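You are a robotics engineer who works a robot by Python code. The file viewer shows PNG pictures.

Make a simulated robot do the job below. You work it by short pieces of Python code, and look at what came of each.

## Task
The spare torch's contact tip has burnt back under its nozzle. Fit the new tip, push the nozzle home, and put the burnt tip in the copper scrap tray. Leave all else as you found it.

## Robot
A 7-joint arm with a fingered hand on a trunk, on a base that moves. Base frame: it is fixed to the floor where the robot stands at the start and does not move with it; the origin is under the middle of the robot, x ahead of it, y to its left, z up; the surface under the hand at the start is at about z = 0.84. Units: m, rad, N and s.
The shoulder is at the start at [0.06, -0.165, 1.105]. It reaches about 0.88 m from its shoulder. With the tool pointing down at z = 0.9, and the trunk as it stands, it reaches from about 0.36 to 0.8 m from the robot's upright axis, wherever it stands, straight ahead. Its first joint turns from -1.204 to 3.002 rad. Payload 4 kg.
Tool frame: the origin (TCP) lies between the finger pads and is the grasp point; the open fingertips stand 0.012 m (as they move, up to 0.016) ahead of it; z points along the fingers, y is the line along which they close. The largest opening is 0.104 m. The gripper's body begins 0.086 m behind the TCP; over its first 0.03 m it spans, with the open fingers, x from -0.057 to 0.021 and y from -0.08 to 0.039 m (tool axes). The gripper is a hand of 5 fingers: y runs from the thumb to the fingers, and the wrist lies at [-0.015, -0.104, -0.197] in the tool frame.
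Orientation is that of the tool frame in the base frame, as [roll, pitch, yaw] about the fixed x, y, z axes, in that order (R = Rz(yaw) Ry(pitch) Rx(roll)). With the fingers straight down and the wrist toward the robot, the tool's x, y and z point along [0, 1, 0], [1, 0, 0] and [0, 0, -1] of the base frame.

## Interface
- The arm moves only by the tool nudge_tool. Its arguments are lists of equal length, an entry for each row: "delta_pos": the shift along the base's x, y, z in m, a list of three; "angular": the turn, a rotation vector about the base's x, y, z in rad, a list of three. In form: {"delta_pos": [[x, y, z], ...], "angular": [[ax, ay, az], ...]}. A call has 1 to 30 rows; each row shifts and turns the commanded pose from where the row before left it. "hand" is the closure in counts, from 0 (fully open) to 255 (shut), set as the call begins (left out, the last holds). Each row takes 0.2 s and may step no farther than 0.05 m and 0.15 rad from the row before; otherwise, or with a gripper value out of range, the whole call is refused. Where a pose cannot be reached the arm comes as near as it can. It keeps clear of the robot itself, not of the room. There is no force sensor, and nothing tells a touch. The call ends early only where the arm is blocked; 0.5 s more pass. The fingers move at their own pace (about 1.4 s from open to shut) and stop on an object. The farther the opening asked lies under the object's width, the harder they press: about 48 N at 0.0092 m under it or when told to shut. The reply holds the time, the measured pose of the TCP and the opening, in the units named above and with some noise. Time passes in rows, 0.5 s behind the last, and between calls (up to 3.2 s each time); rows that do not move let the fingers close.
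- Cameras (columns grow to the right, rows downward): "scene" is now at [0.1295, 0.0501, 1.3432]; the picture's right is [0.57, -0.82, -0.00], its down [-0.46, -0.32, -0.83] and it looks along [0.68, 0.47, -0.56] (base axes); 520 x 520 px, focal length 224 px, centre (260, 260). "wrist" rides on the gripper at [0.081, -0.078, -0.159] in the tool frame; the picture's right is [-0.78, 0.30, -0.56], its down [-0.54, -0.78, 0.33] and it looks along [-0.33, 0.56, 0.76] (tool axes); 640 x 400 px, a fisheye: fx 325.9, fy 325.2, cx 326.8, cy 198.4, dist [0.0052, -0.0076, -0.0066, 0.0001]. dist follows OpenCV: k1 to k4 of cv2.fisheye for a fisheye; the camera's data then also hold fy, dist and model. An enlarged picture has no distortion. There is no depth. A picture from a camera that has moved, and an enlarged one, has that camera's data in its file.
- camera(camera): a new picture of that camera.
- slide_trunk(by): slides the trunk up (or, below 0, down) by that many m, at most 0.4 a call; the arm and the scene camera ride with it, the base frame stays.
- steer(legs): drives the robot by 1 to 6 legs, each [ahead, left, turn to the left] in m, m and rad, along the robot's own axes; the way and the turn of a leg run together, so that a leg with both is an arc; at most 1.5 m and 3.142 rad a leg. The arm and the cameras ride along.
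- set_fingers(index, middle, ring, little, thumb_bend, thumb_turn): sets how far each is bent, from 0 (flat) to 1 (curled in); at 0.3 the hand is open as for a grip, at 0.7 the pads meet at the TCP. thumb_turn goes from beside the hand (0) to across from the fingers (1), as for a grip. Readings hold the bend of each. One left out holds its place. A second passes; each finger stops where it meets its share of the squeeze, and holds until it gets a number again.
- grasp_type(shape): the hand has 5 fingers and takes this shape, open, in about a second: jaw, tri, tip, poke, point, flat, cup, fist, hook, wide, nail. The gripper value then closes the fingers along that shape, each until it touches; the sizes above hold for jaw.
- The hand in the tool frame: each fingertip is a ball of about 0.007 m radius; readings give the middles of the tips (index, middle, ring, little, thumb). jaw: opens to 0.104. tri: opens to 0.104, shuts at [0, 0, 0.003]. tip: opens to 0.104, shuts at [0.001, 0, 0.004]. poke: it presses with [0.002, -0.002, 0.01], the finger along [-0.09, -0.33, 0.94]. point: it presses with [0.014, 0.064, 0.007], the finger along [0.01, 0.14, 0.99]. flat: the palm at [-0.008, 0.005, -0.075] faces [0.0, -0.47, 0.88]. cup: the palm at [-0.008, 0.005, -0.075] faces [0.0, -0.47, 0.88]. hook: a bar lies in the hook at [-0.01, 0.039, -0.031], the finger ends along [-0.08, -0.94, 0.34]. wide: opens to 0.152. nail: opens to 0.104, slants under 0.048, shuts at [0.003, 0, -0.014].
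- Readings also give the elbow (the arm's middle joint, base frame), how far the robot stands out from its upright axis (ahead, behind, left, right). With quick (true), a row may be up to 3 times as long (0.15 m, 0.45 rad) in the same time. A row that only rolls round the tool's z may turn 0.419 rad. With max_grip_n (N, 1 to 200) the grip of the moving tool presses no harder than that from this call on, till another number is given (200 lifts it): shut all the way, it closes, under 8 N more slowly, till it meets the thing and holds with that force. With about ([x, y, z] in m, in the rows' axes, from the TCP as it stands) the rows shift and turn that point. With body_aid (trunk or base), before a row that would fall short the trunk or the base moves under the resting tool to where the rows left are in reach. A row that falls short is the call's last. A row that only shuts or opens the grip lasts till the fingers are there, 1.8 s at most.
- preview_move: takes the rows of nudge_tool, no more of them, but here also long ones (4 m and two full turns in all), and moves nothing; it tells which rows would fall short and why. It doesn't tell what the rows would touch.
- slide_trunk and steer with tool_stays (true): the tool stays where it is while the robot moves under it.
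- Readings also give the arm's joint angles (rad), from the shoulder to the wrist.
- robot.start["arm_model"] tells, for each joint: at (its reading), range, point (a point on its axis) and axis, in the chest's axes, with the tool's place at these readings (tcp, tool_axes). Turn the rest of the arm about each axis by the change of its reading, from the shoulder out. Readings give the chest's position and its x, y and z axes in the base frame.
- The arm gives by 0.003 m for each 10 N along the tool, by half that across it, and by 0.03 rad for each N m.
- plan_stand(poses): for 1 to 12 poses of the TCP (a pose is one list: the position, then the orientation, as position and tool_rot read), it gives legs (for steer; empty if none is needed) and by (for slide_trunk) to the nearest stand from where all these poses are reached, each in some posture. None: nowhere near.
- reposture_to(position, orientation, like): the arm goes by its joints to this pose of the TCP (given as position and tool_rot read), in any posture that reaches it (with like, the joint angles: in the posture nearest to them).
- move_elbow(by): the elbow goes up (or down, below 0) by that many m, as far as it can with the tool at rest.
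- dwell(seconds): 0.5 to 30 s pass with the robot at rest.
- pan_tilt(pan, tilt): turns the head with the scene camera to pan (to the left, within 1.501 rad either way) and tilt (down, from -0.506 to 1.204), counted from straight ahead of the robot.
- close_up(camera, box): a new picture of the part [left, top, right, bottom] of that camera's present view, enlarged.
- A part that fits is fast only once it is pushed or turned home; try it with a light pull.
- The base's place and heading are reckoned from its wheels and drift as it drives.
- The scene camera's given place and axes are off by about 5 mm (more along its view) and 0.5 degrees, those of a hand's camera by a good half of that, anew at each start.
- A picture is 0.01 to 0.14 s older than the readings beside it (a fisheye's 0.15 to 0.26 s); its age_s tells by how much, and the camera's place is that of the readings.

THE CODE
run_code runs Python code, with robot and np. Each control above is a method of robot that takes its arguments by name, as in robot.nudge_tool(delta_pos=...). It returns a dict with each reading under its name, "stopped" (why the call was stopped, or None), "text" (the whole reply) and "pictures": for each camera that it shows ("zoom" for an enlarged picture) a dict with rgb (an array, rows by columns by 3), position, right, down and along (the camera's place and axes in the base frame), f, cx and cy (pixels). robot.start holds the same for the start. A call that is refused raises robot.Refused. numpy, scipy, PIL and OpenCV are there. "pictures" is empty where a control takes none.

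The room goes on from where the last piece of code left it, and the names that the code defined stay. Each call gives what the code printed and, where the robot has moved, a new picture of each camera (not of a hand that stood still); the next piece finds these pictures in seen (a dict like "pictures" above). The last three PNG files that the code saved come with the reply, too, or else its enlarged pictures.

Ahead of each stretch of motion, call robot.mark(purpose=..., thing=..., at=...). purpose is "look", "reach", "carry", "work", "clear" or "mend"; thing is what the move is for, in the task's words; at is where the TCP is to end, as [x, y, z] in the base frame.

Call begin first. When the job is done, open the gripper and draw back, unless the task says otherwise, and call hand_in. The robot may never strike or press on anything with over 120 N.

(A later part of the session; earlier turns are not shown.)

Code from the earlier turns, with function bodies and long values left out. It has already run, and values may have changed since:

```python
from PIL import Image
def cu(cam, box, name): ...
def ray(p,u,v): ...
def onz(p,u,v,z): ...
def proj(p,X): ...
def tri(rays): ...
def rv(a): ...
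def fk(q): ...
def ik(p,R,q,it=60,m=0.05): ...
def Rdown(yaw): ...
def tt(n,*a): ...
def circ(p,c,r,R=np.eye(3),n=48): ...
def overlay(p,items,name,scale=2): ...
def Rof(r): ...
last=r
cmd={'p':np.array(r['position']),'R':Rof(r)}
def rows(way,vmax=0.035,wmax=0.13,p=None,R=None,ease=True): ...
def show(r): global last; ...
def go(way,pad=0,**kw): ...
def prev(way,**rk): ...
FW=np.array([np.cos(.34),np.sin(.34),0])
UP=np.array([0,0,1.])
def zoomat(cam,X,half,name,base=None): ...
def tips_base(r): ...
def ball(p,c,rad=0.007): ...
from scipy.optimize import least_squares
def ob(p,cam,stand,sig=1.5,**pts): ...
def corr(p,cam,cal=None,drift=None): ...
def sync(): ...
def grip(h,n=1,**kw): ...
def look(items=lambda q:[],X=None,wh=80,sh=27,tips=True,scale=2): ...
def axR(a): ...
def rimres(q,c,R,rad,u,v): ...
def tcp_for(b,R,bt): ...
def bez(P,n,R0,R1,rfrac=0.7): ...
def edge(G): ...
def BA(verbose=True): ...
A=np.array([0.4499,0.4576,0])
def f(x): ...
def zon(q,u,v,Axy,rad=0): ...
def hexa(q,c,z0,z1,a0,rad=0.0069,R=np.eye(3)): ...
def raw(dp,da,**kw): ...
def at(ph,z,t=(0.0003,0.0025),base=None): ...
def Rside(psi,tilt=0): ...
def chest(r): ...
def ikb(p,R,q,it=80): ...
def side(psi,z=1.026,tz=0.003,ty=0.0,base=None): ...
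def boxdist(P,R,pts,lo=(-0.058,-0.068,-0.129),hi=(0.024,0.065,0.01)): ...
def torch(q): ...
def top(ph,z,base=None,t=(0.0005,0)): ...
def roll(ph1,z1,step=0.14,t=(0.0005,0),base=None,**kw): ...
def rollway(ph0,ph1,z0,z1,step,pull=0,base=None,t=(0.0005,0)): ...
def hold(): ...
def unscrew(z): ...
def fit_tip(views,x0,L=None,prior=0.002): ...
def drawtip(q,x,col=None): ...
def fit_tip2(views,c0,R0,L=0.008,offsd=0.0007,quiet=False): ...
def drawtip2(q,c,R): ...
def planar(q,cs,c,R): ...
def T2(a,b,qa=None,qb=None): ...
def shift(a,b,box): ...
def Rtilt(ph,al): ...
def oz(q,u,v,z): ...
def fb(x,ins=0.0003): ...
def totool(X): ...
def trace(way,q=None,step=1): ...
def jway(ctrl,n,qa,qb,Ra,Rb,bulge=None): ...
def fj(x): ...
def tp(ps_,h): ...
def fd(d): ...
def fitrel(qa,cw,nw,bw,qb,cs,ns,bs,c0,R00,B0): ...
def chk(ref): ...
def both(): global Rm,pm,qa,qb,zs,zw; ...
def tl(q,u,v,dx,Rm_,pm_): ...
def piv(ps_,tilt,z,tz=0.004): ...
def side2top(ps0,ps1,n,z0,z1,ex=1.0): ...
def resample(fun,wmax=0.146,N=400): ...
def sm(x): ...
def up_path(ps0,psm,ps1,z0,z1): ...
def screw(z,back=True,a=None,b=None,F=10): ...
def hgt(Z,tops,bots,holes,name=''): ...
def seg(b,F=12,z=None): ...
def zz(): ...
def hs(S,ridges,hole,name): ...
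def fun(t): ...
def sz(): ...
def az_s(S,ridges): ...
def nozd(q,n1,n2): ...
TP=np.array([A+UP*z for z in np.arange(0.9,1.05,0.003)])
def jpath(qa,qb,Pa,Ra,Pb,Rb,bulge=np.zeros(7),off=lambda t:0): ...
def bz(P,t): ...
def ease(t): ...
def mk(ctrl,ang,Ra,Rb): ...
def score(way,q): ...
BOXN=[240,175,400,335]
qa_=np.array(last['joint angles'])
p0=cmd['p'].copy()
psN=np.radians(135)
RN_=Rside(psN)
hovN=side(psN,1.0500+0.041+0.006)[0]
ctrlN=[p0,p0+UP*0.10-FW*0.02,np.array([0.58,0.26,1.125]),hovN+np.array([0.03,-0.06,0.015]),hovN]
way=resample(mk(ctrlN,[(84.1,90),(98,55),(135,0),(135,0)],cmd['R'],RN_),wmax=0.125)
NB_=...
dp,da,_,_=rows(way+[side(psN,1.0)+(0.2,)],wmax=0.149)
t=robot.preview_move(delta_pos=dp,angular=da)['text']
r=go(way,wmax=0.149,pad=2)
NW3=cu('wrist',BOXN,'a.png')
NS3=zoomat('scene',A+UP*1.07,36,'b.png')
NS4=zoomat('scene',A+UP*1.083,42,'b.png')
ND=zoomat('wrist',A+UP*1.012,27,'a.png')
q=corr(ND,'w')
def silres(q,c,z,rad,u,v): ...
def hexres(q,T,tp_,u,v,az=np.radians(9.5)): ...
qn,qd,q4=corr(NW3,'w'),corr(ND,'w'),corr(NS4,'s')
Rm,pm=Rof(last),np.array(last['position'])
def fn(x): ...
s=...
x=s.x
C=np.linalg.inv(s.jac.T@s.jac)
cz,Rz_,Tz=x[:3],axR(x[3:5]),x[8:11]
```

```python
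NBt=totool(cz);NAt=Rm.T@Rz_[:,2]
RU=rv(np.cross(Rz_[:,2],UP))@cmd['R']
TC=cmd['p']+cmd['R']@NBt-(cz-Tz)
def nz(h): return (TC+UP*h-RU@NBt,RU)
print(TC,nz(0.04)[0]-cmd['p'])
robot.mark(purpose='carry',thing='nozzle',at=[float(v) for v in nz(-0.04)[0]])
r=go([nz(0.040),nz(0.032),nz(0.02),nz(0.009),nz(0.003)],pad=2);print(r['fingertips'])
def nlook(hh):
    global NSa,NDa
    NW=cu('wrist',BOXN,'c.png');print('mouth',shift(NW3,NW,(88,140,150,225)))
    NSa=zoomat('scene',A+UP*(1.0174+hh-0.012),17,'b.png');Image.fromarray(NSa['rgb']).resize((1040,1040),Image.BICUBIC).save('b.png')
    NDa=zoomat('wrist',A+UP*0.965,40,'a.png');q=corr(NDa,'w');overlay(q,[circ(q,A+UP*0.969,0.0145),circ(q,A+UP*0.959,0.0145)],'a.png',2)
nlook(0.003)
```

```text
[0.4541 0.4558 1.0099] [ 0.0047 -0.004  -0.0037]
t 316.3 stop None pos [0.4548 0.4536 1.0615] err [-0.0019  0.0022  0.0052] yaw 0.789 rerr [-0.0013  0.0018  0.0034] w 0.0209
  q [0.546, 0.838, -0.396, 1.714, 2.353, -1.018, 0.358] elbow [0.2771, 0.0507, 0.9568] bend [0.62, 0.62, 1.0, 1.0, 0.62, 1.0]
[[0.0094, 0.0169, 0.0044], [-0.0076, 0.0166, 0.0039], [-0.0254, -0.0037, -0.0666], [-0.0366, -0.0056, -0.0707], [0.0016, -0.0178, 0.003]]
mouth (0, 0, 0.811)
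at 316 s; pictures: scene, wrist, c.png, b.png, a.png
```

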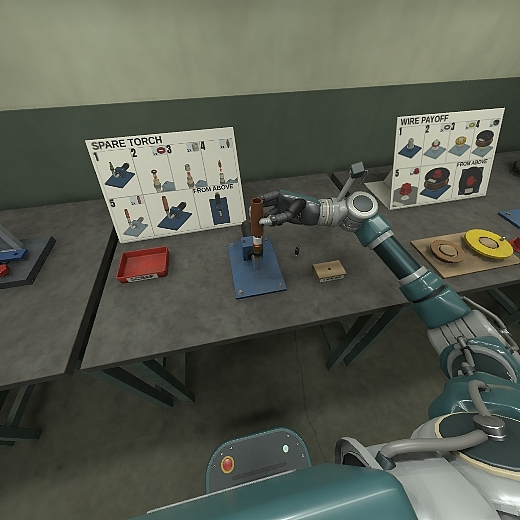

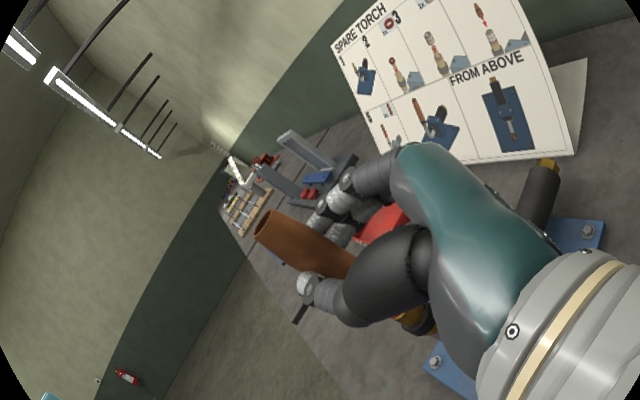

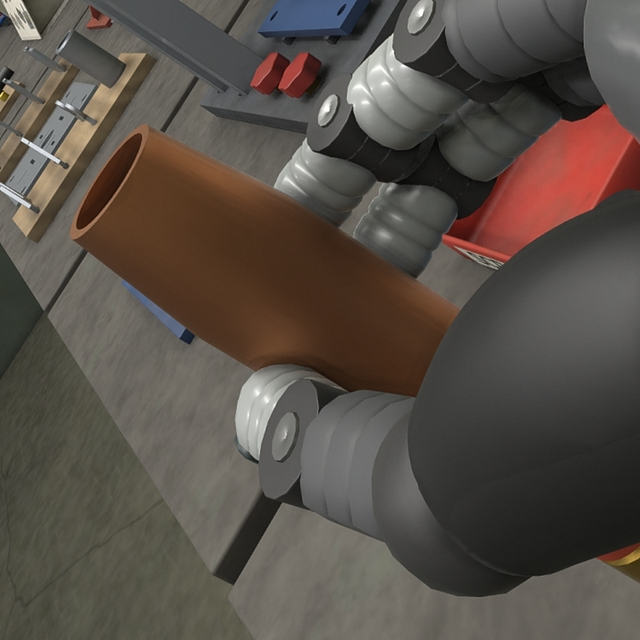

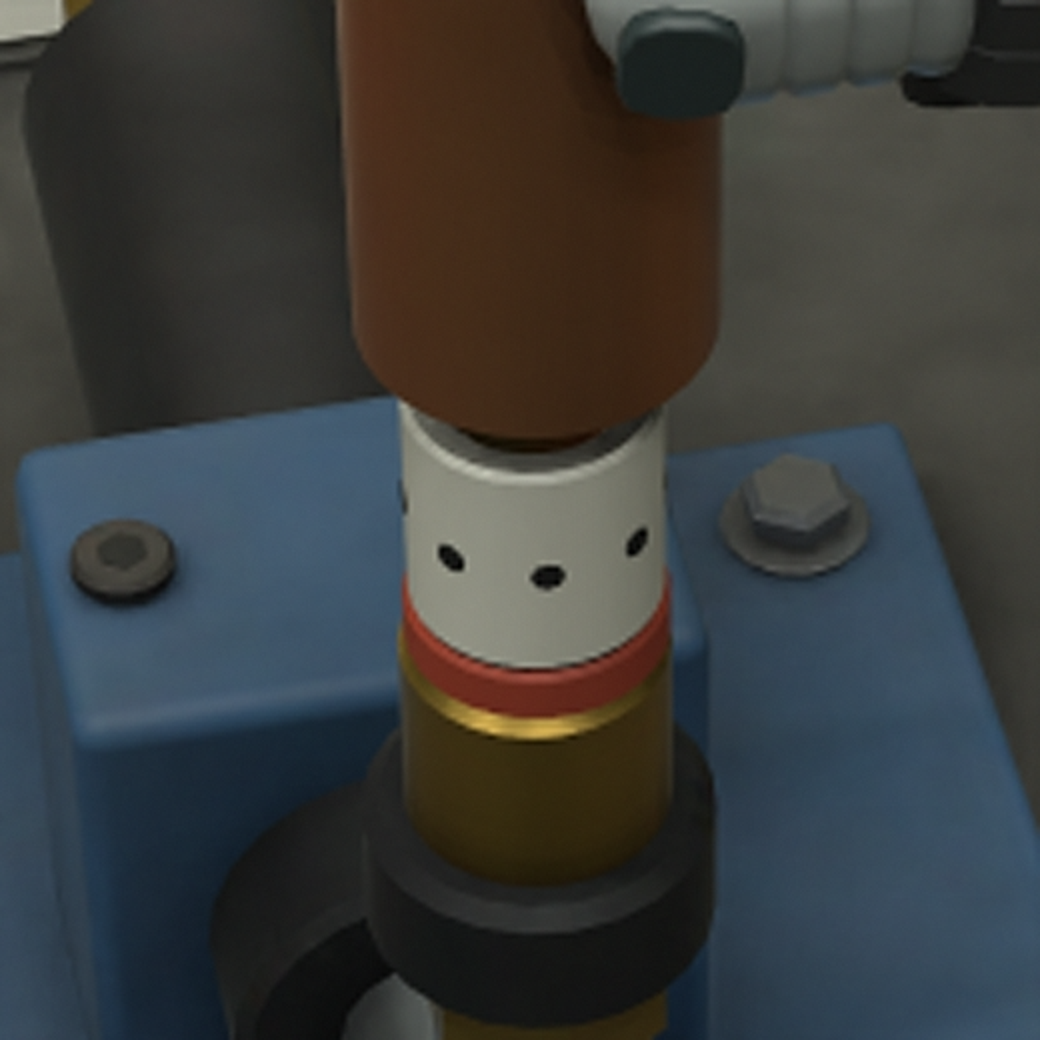

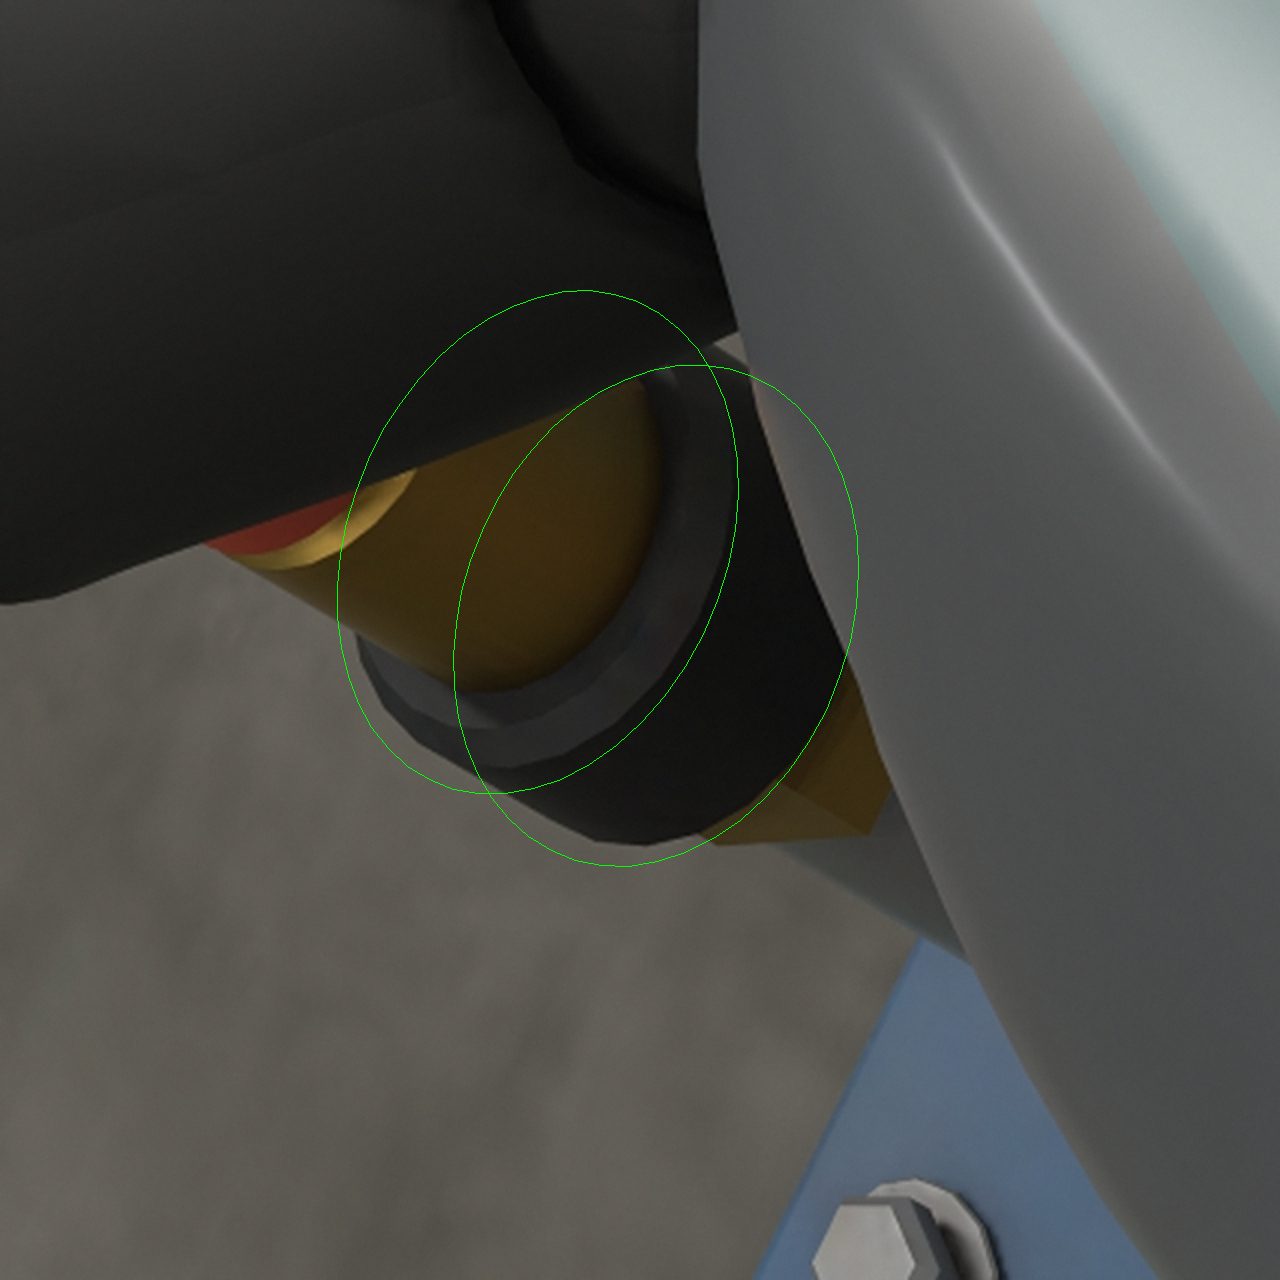

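```python
Rm,pm=Rof(last),np.array(last['position']);cz=pm+Rm@NBt;zz_=Rm@NAt
qa,qb=corr(NDa,'w'),corr(NSa,'s')
def f(x):
    T=np.array([x[0],x[1],0.97]);off=x[2:5];o=[]
    for u,v in [(220,551),(330,616),(438,680)]: o.append(silres(qa,T,UP,x[5],u,v))
    for u,v in [(662,480),(640,570),(580,657),(490,693)]: o.append(rimres(qa,np.array([x[0],x[1],x[6]]),np.eye(3),x[5],u/2,v/2))
    for u,v in [(403,690),(406,790),(673,690),(673,790)]: o.append(silres(qb,T+off,UP,x[5],u,v))
    for u,v in [(538,886),(450,858),(630,855)]: o.append(rimres(qb,np.array([x[0],x[1],x[6]])+off,np.eye(3),x[5],u/2,v/2))
    for u,v in [(342,100),(352,300),(722,150),(721,300)]: o.append(silres(qb,cz+off,zz_,0.0134,u,v))
    for u,v in [(537,438),(420,410),(660,405)]: o.append(rimres(qb,cz+off,np.eye(3),0.0134,u/2,v/2))
    return o+list(off/0.001)
s=least_squares(f,[0.45,0.458,0,0,0,0.0103,0.969],x_scale=.001);print(np.round(s.fun,1),s.x)
dN=np.array([s.x[0]-cz[0],s.x[1]-cz[1],0]);print('nozzle->torch',dN,'bottom over collar',cz[2]-s.x[6],'axis',zz_)
```

```text
[-0.2 -0.4 -0.5 -0.3 -1.   0.4 -0.6 -0.2  0.3  0.8  0.9  2.  -0.   0.
  0.4  0.4 -0.2 -0.4 -0.6 -0.6 -0.7 -1.1 -1.1  0.2] [ 0.4504  0.4582 -0.0011 -0.0011  0.0002  0.0103  0.9702]
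nozzle->torch [-0.0017  0.0003  0.    ] bottom over collar 0.04792337710918959 axis [0.0065 0.0047 1.    ]
at 316 s; pictures: none, as the robot has not moved
```

```python
RU=rv(np.cross(zz_,UP)*0.7)@cmd['R']
TC=cmd['p']+cmd['R']@NBt+dN*0.9-UP*(cz[2]-s.x[6])     # collar top, in commanded terms
r=go([nz(0.047),nz(0.044),nz(0.040),nz(0.034)],pad=1);print(r['fingertips'])
nlook(-0.012)
```

```text
t 317.4 stop None pos [0.453  0.4541 1.0467] err [-0.0019  0.0025  0.0044] yaw 0.791 rerr [-0.0013 -0.0005  0.0054] w 0.0209
  q [0.518, 0.827, -0.391, 1.707, 2.349, -1.023, 0.323] elbow [0.2718, 0.051, 0.9516] bend [0.62, 0.62, 1.0, 1.0, 0.62, 1.0]
[[0.0094, 0.0169, 0.0044], [-0.0076, 0.0166, 0.0039], [-0.0254, -0.0037, -0.0666], [-0.0366, -0.0056, -0.0707], [0.0016, -0.0178, 0.003]]
mouth (0, 0, 0.879)
at 317 s; pictures: scene, wrist, c.png, b.png, a.png
```

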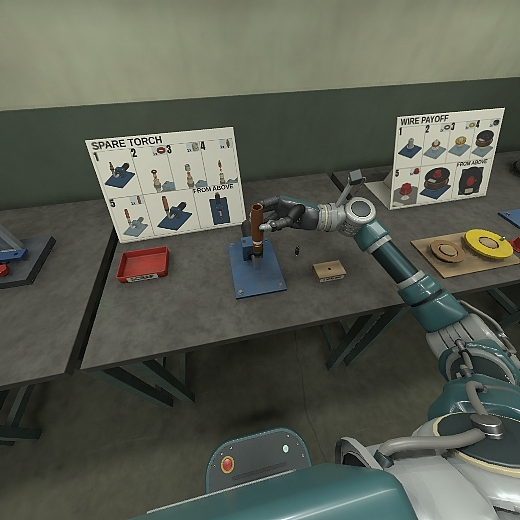

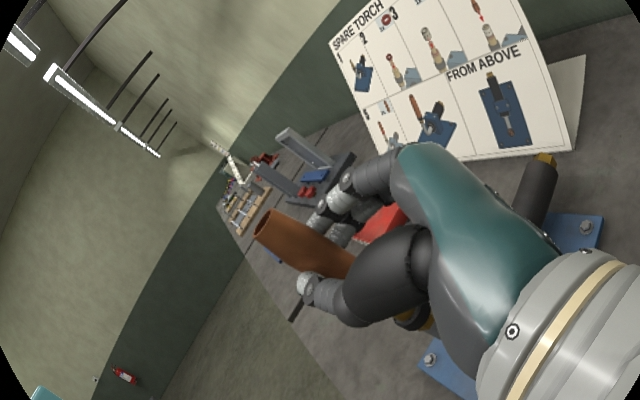

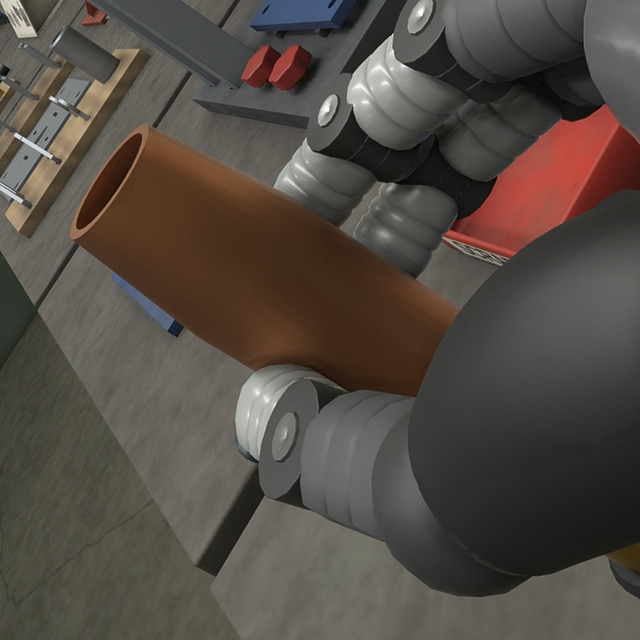

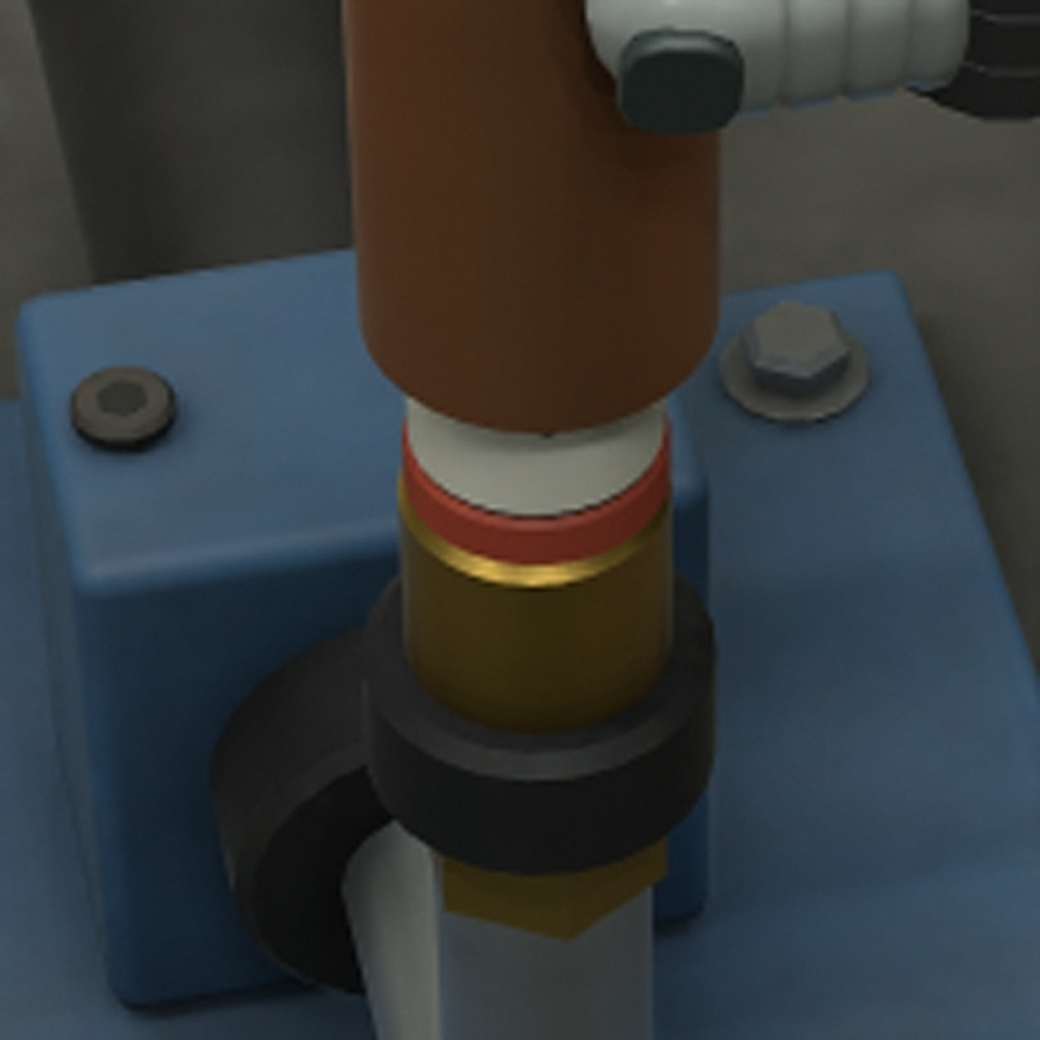

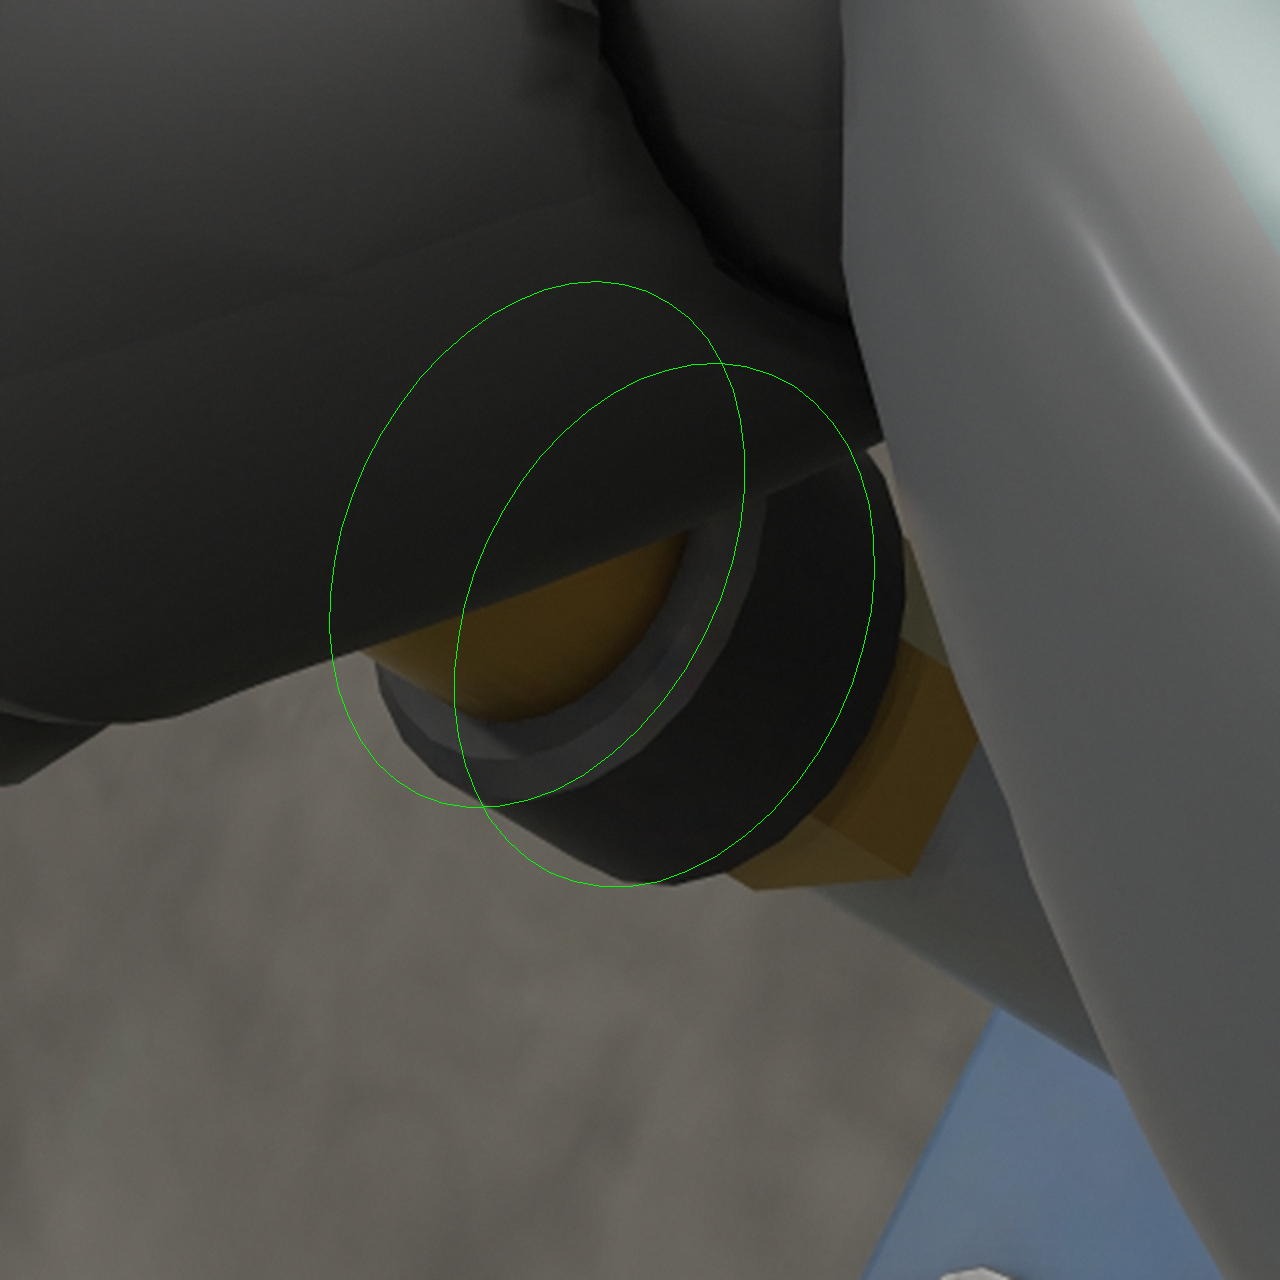

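```python
TC=TC+np.array([0,0.0002,0])
r=go([nz(0.028),nz(0.023),nz(0.018),nz(0.013),nz(0.008)],pad=1);print(r['fingertips'])
nlook(-0.03)
```

```text
t 318.7 stop None pos [0.4523 0.4531 1.0217] err [-0.0026  0.0013  0.0054] yaw 0.791 rerr [0.0006 0.     0.0054] w 0.0209
  q [0.478, 0.799, -0.387, 1.674, 2.344, -1.04, 0.264] elbow [0.2688, 0.0574, 0.9352] bend [0.62, 0.62, 1.0, 1.0, 0.62, 1.0]
[[0.0094, 0.0169, 0.0044], [-0.0076, 0.0166, 0.0039], [-0.0254, -0.0037, -0.0666], [-0.0366, -0.0056, -0.0707], [0.0016, -0.0178, 0.003]]
mouth (-3, 3, 0.931)
at 319 s; pictures: scene, wrist, c.png, b.png, a.png
```

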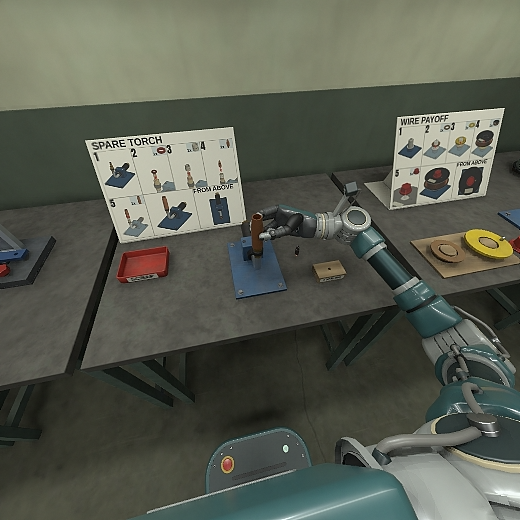

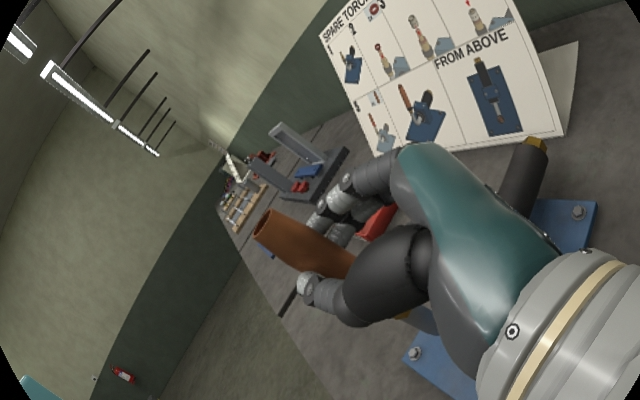

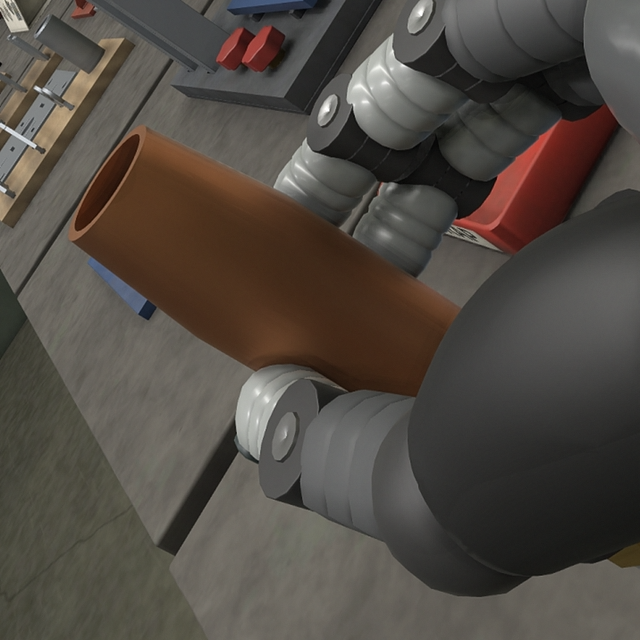

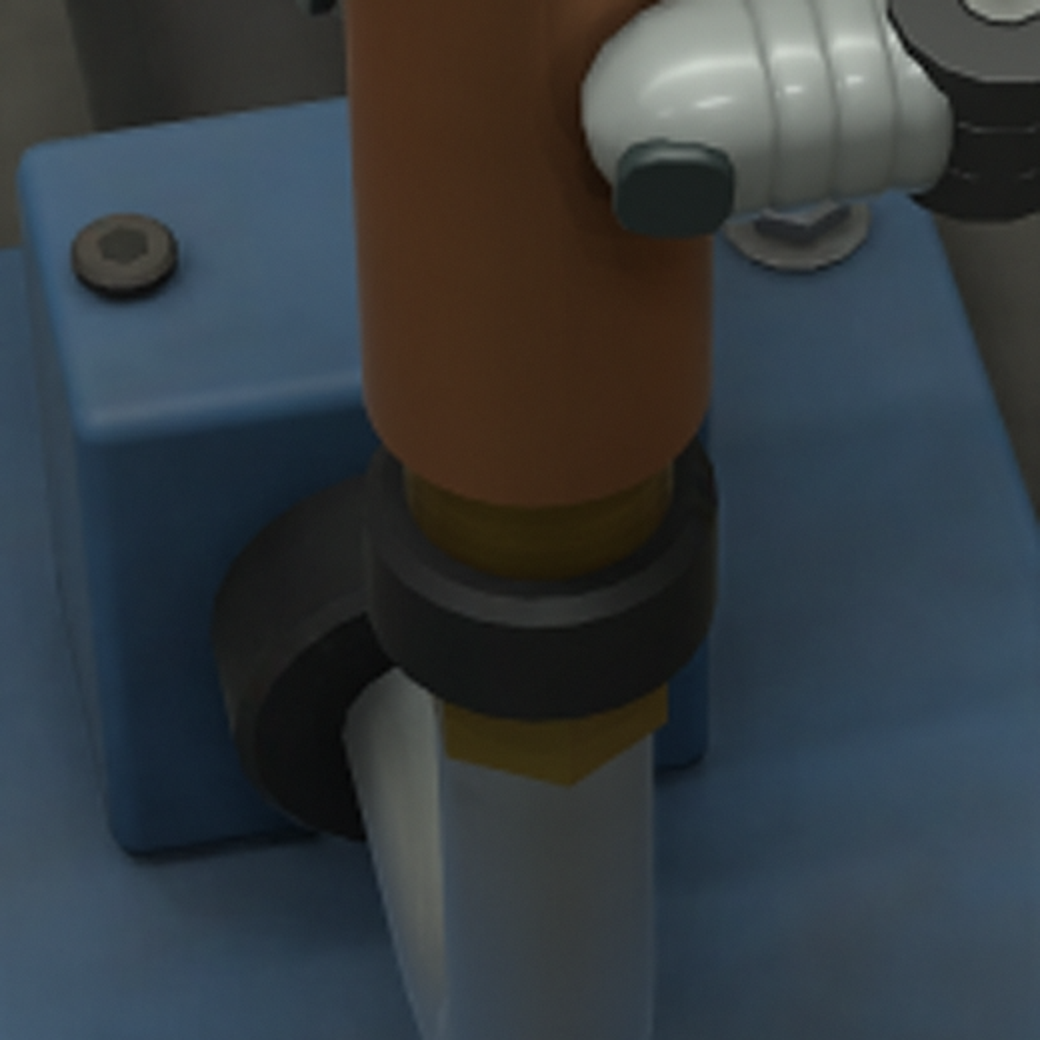

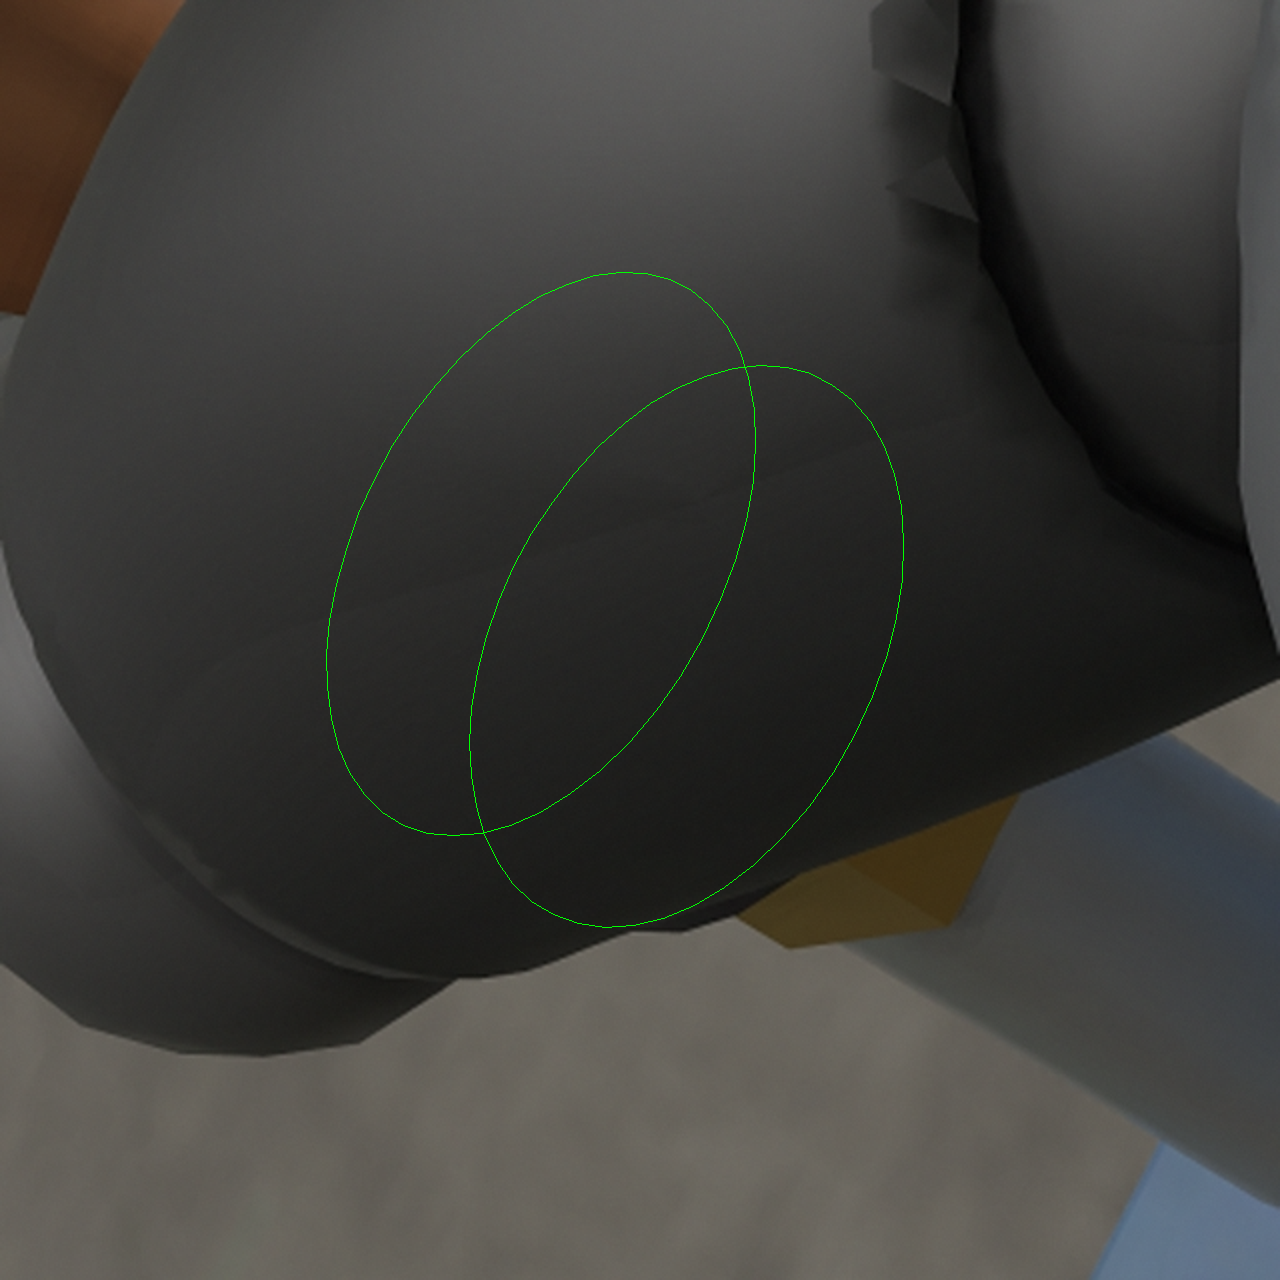

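```python
robot.mark(purpose='work',thing='nozzle',at=[float(v) for v in nz(0.0)[0]+UP*0.005])
r=go([nz(0.0075),nz(0.006),nz(0.0035),nz(0.0005),nz(-0.002),nz(-0.0045)],pad=1,max_grip_n=35);print(r['fingertips'])
nlook(-0.03)
```

```text
t 320.4 stop None pos [0.4543 0.4523 1.0129] err [-0.0006  0.0005  0.0091] yaw 0.791 rerr [ 0.0049 -0.0026  0.0054] w 0.0166
  q [0.464, 0.787, -0.384, 1.655, 2.344, -1.051, 0.236] elbow [0.2648, 0.0589, 0.9359] bend [0.62, 0.63, 1.0, 1.0, 0.62, 0.99]
[[0.0094, 0.0169, 0.0044], [-0.0048, 0.0169, 0.0031], [-0.0254, -0.0037, -0.0666], [-0.0366, -0.0056, -0.0707], [0.0041, -0.0167, 0.0028]]
mouth (-16, -23, 0.834)
at 320 s; pictures: scene, wrist, c.png, b.png, a.png
```

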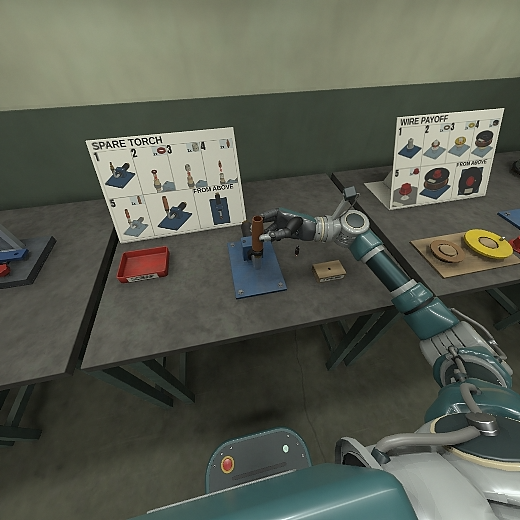

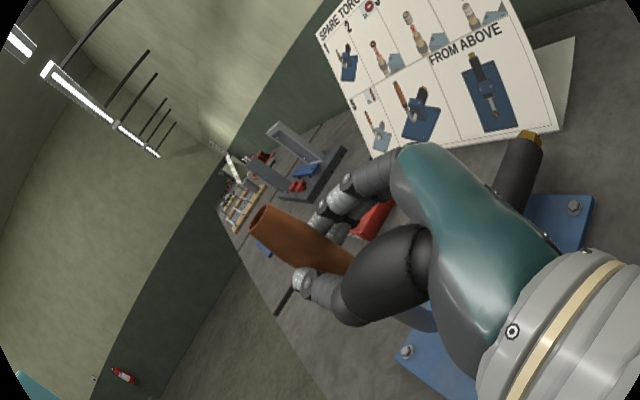

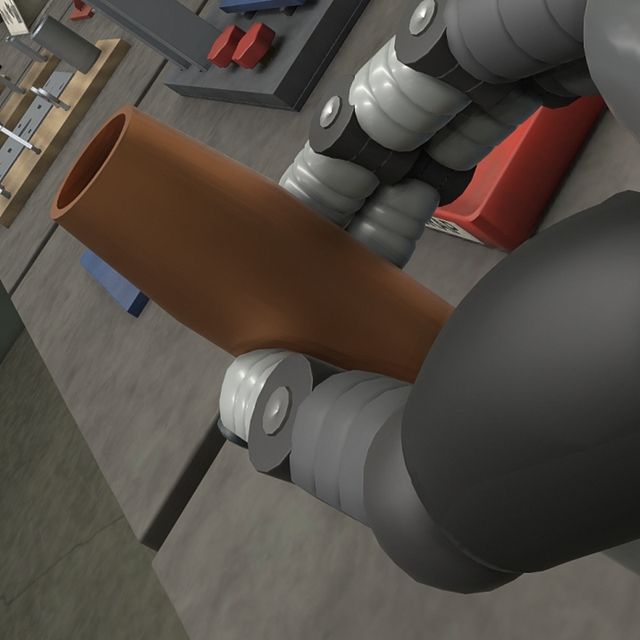

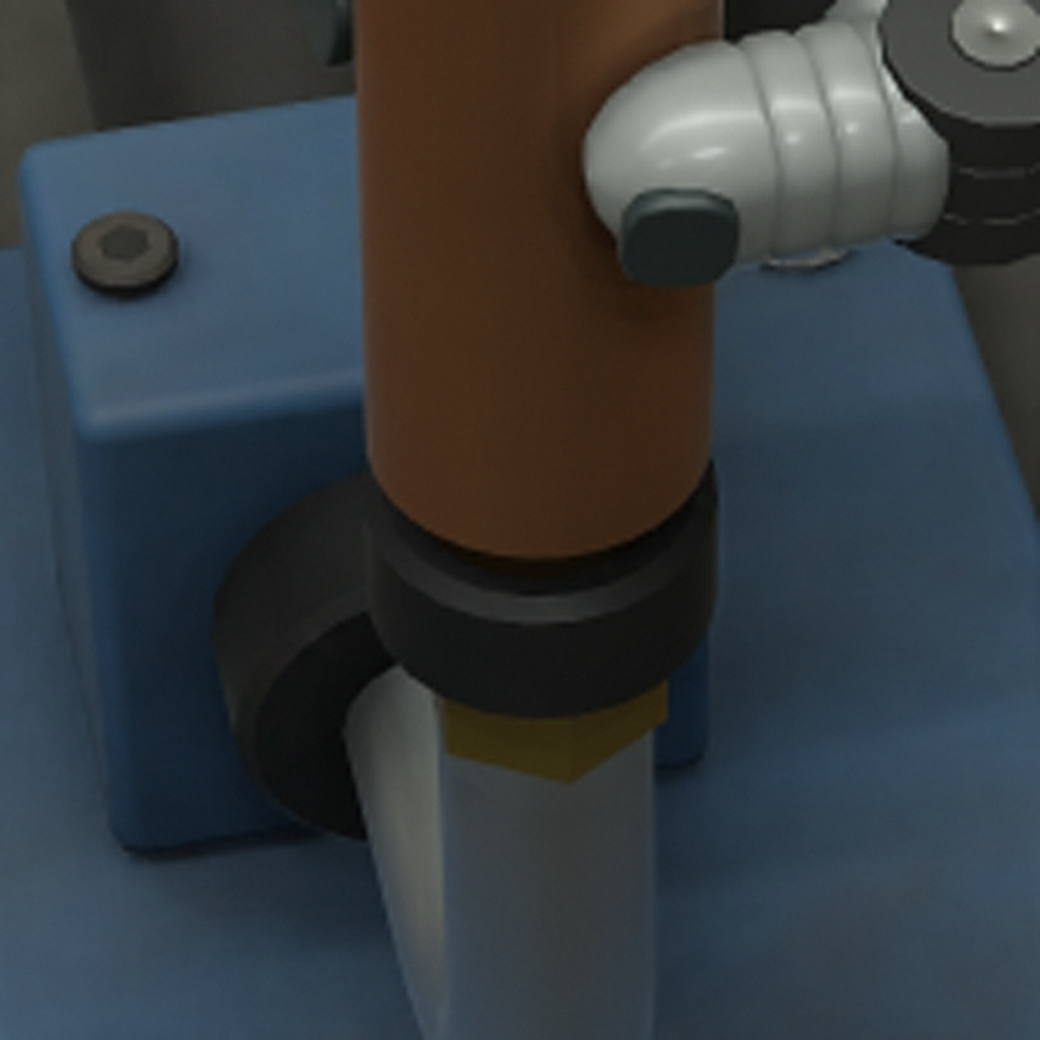

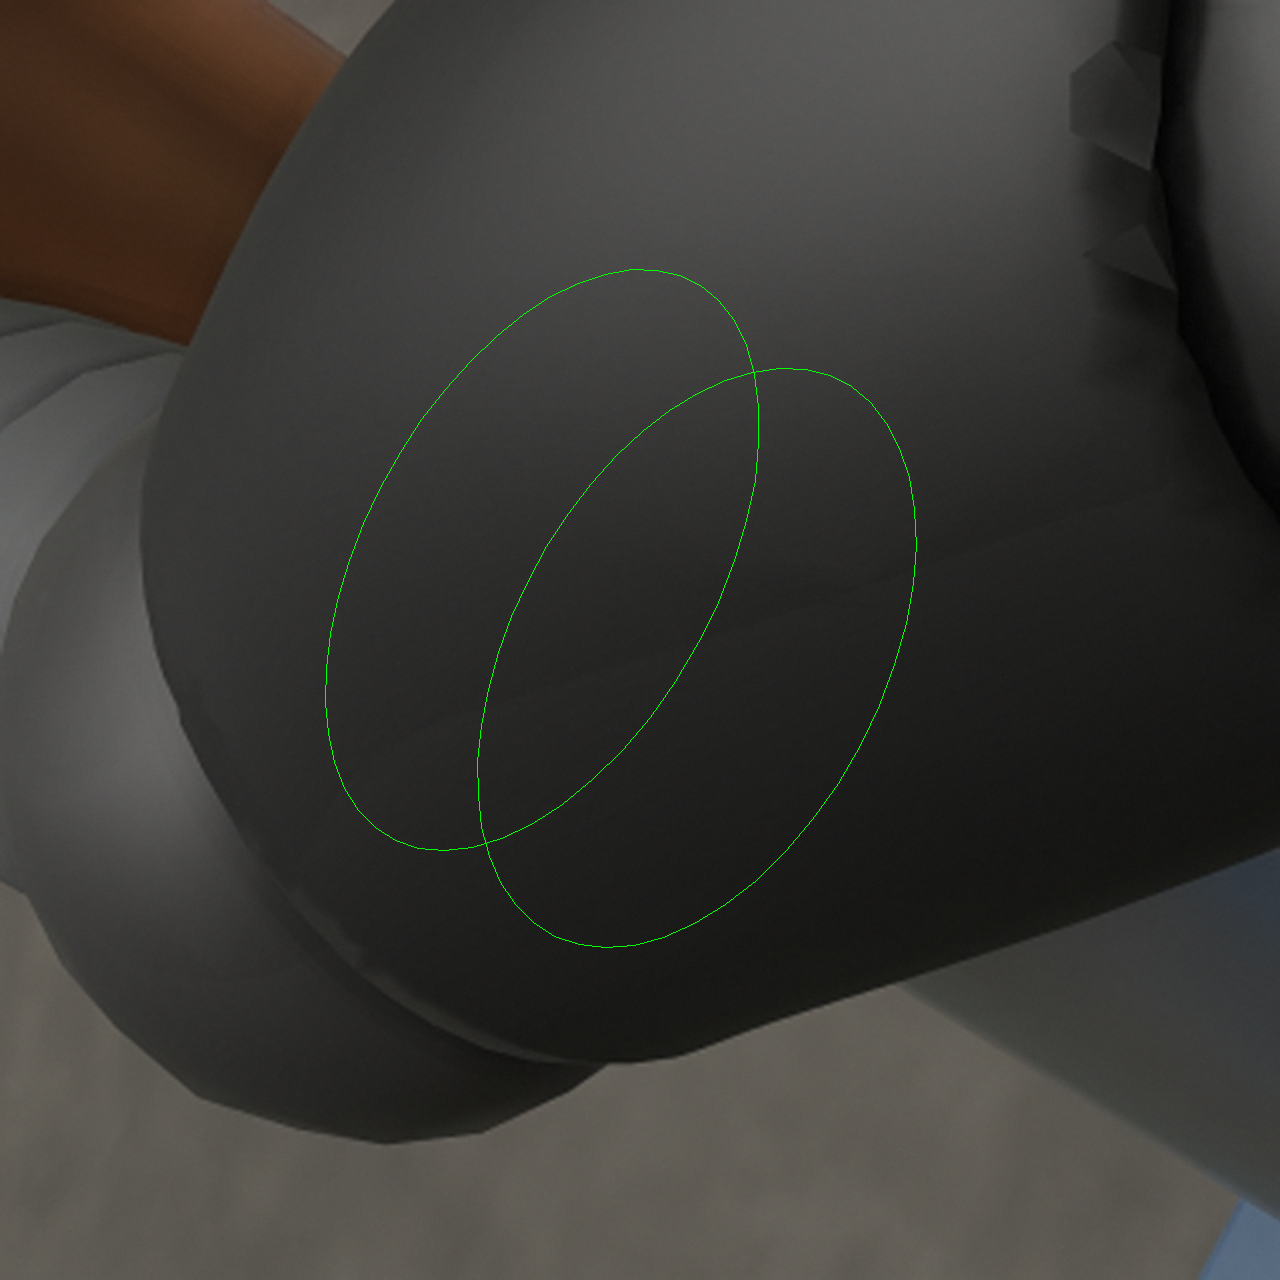

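```python
r=go([nz(-0.007),nz(-0.0095),nz(-0.012)],pad=1,max_grip_n=44);print(r['fingertips'])
NW=cu('wrist',BOXN,'c.png');print('mouth',shift(NW3,NW,(88,140,150,225)))
NSa=zoomat('scene',A+UP*(1.0174-0.042),17,'b.png');Image.fromarray(NSa['rgb']).resize((1040,1040),Image.BICUBIC).save('b.png')
```

```text
t 321.7 stop None pos [0.4519 0.4534 1.0071] err [-0.003   0.0016  0.0108] yaw 0.789 rerr [ 0.0115 -0.0037  0.0034] w 0.0159
  q [0.452, 0.78, -0.38, 1.649, 2.344, -1.052, 0.216] elbow [0.2615, 0.0564, 0.9321] bend [0.62, 0.63, 1.0, 1.0, 0.62, 0.99]
[[0.0086, 0.0186, 0.0042], [-0.0082, 0.0169, 0.0037], [-0.0254, -0.0037, -0.0666], [-0.0366, -0.0056, -0.0707], [0.0044, -0.016, 0.0033]]
mouth (-22, -27, 0.73)
at 322 s; pictures: scene, wrist, c.png, b.png
```

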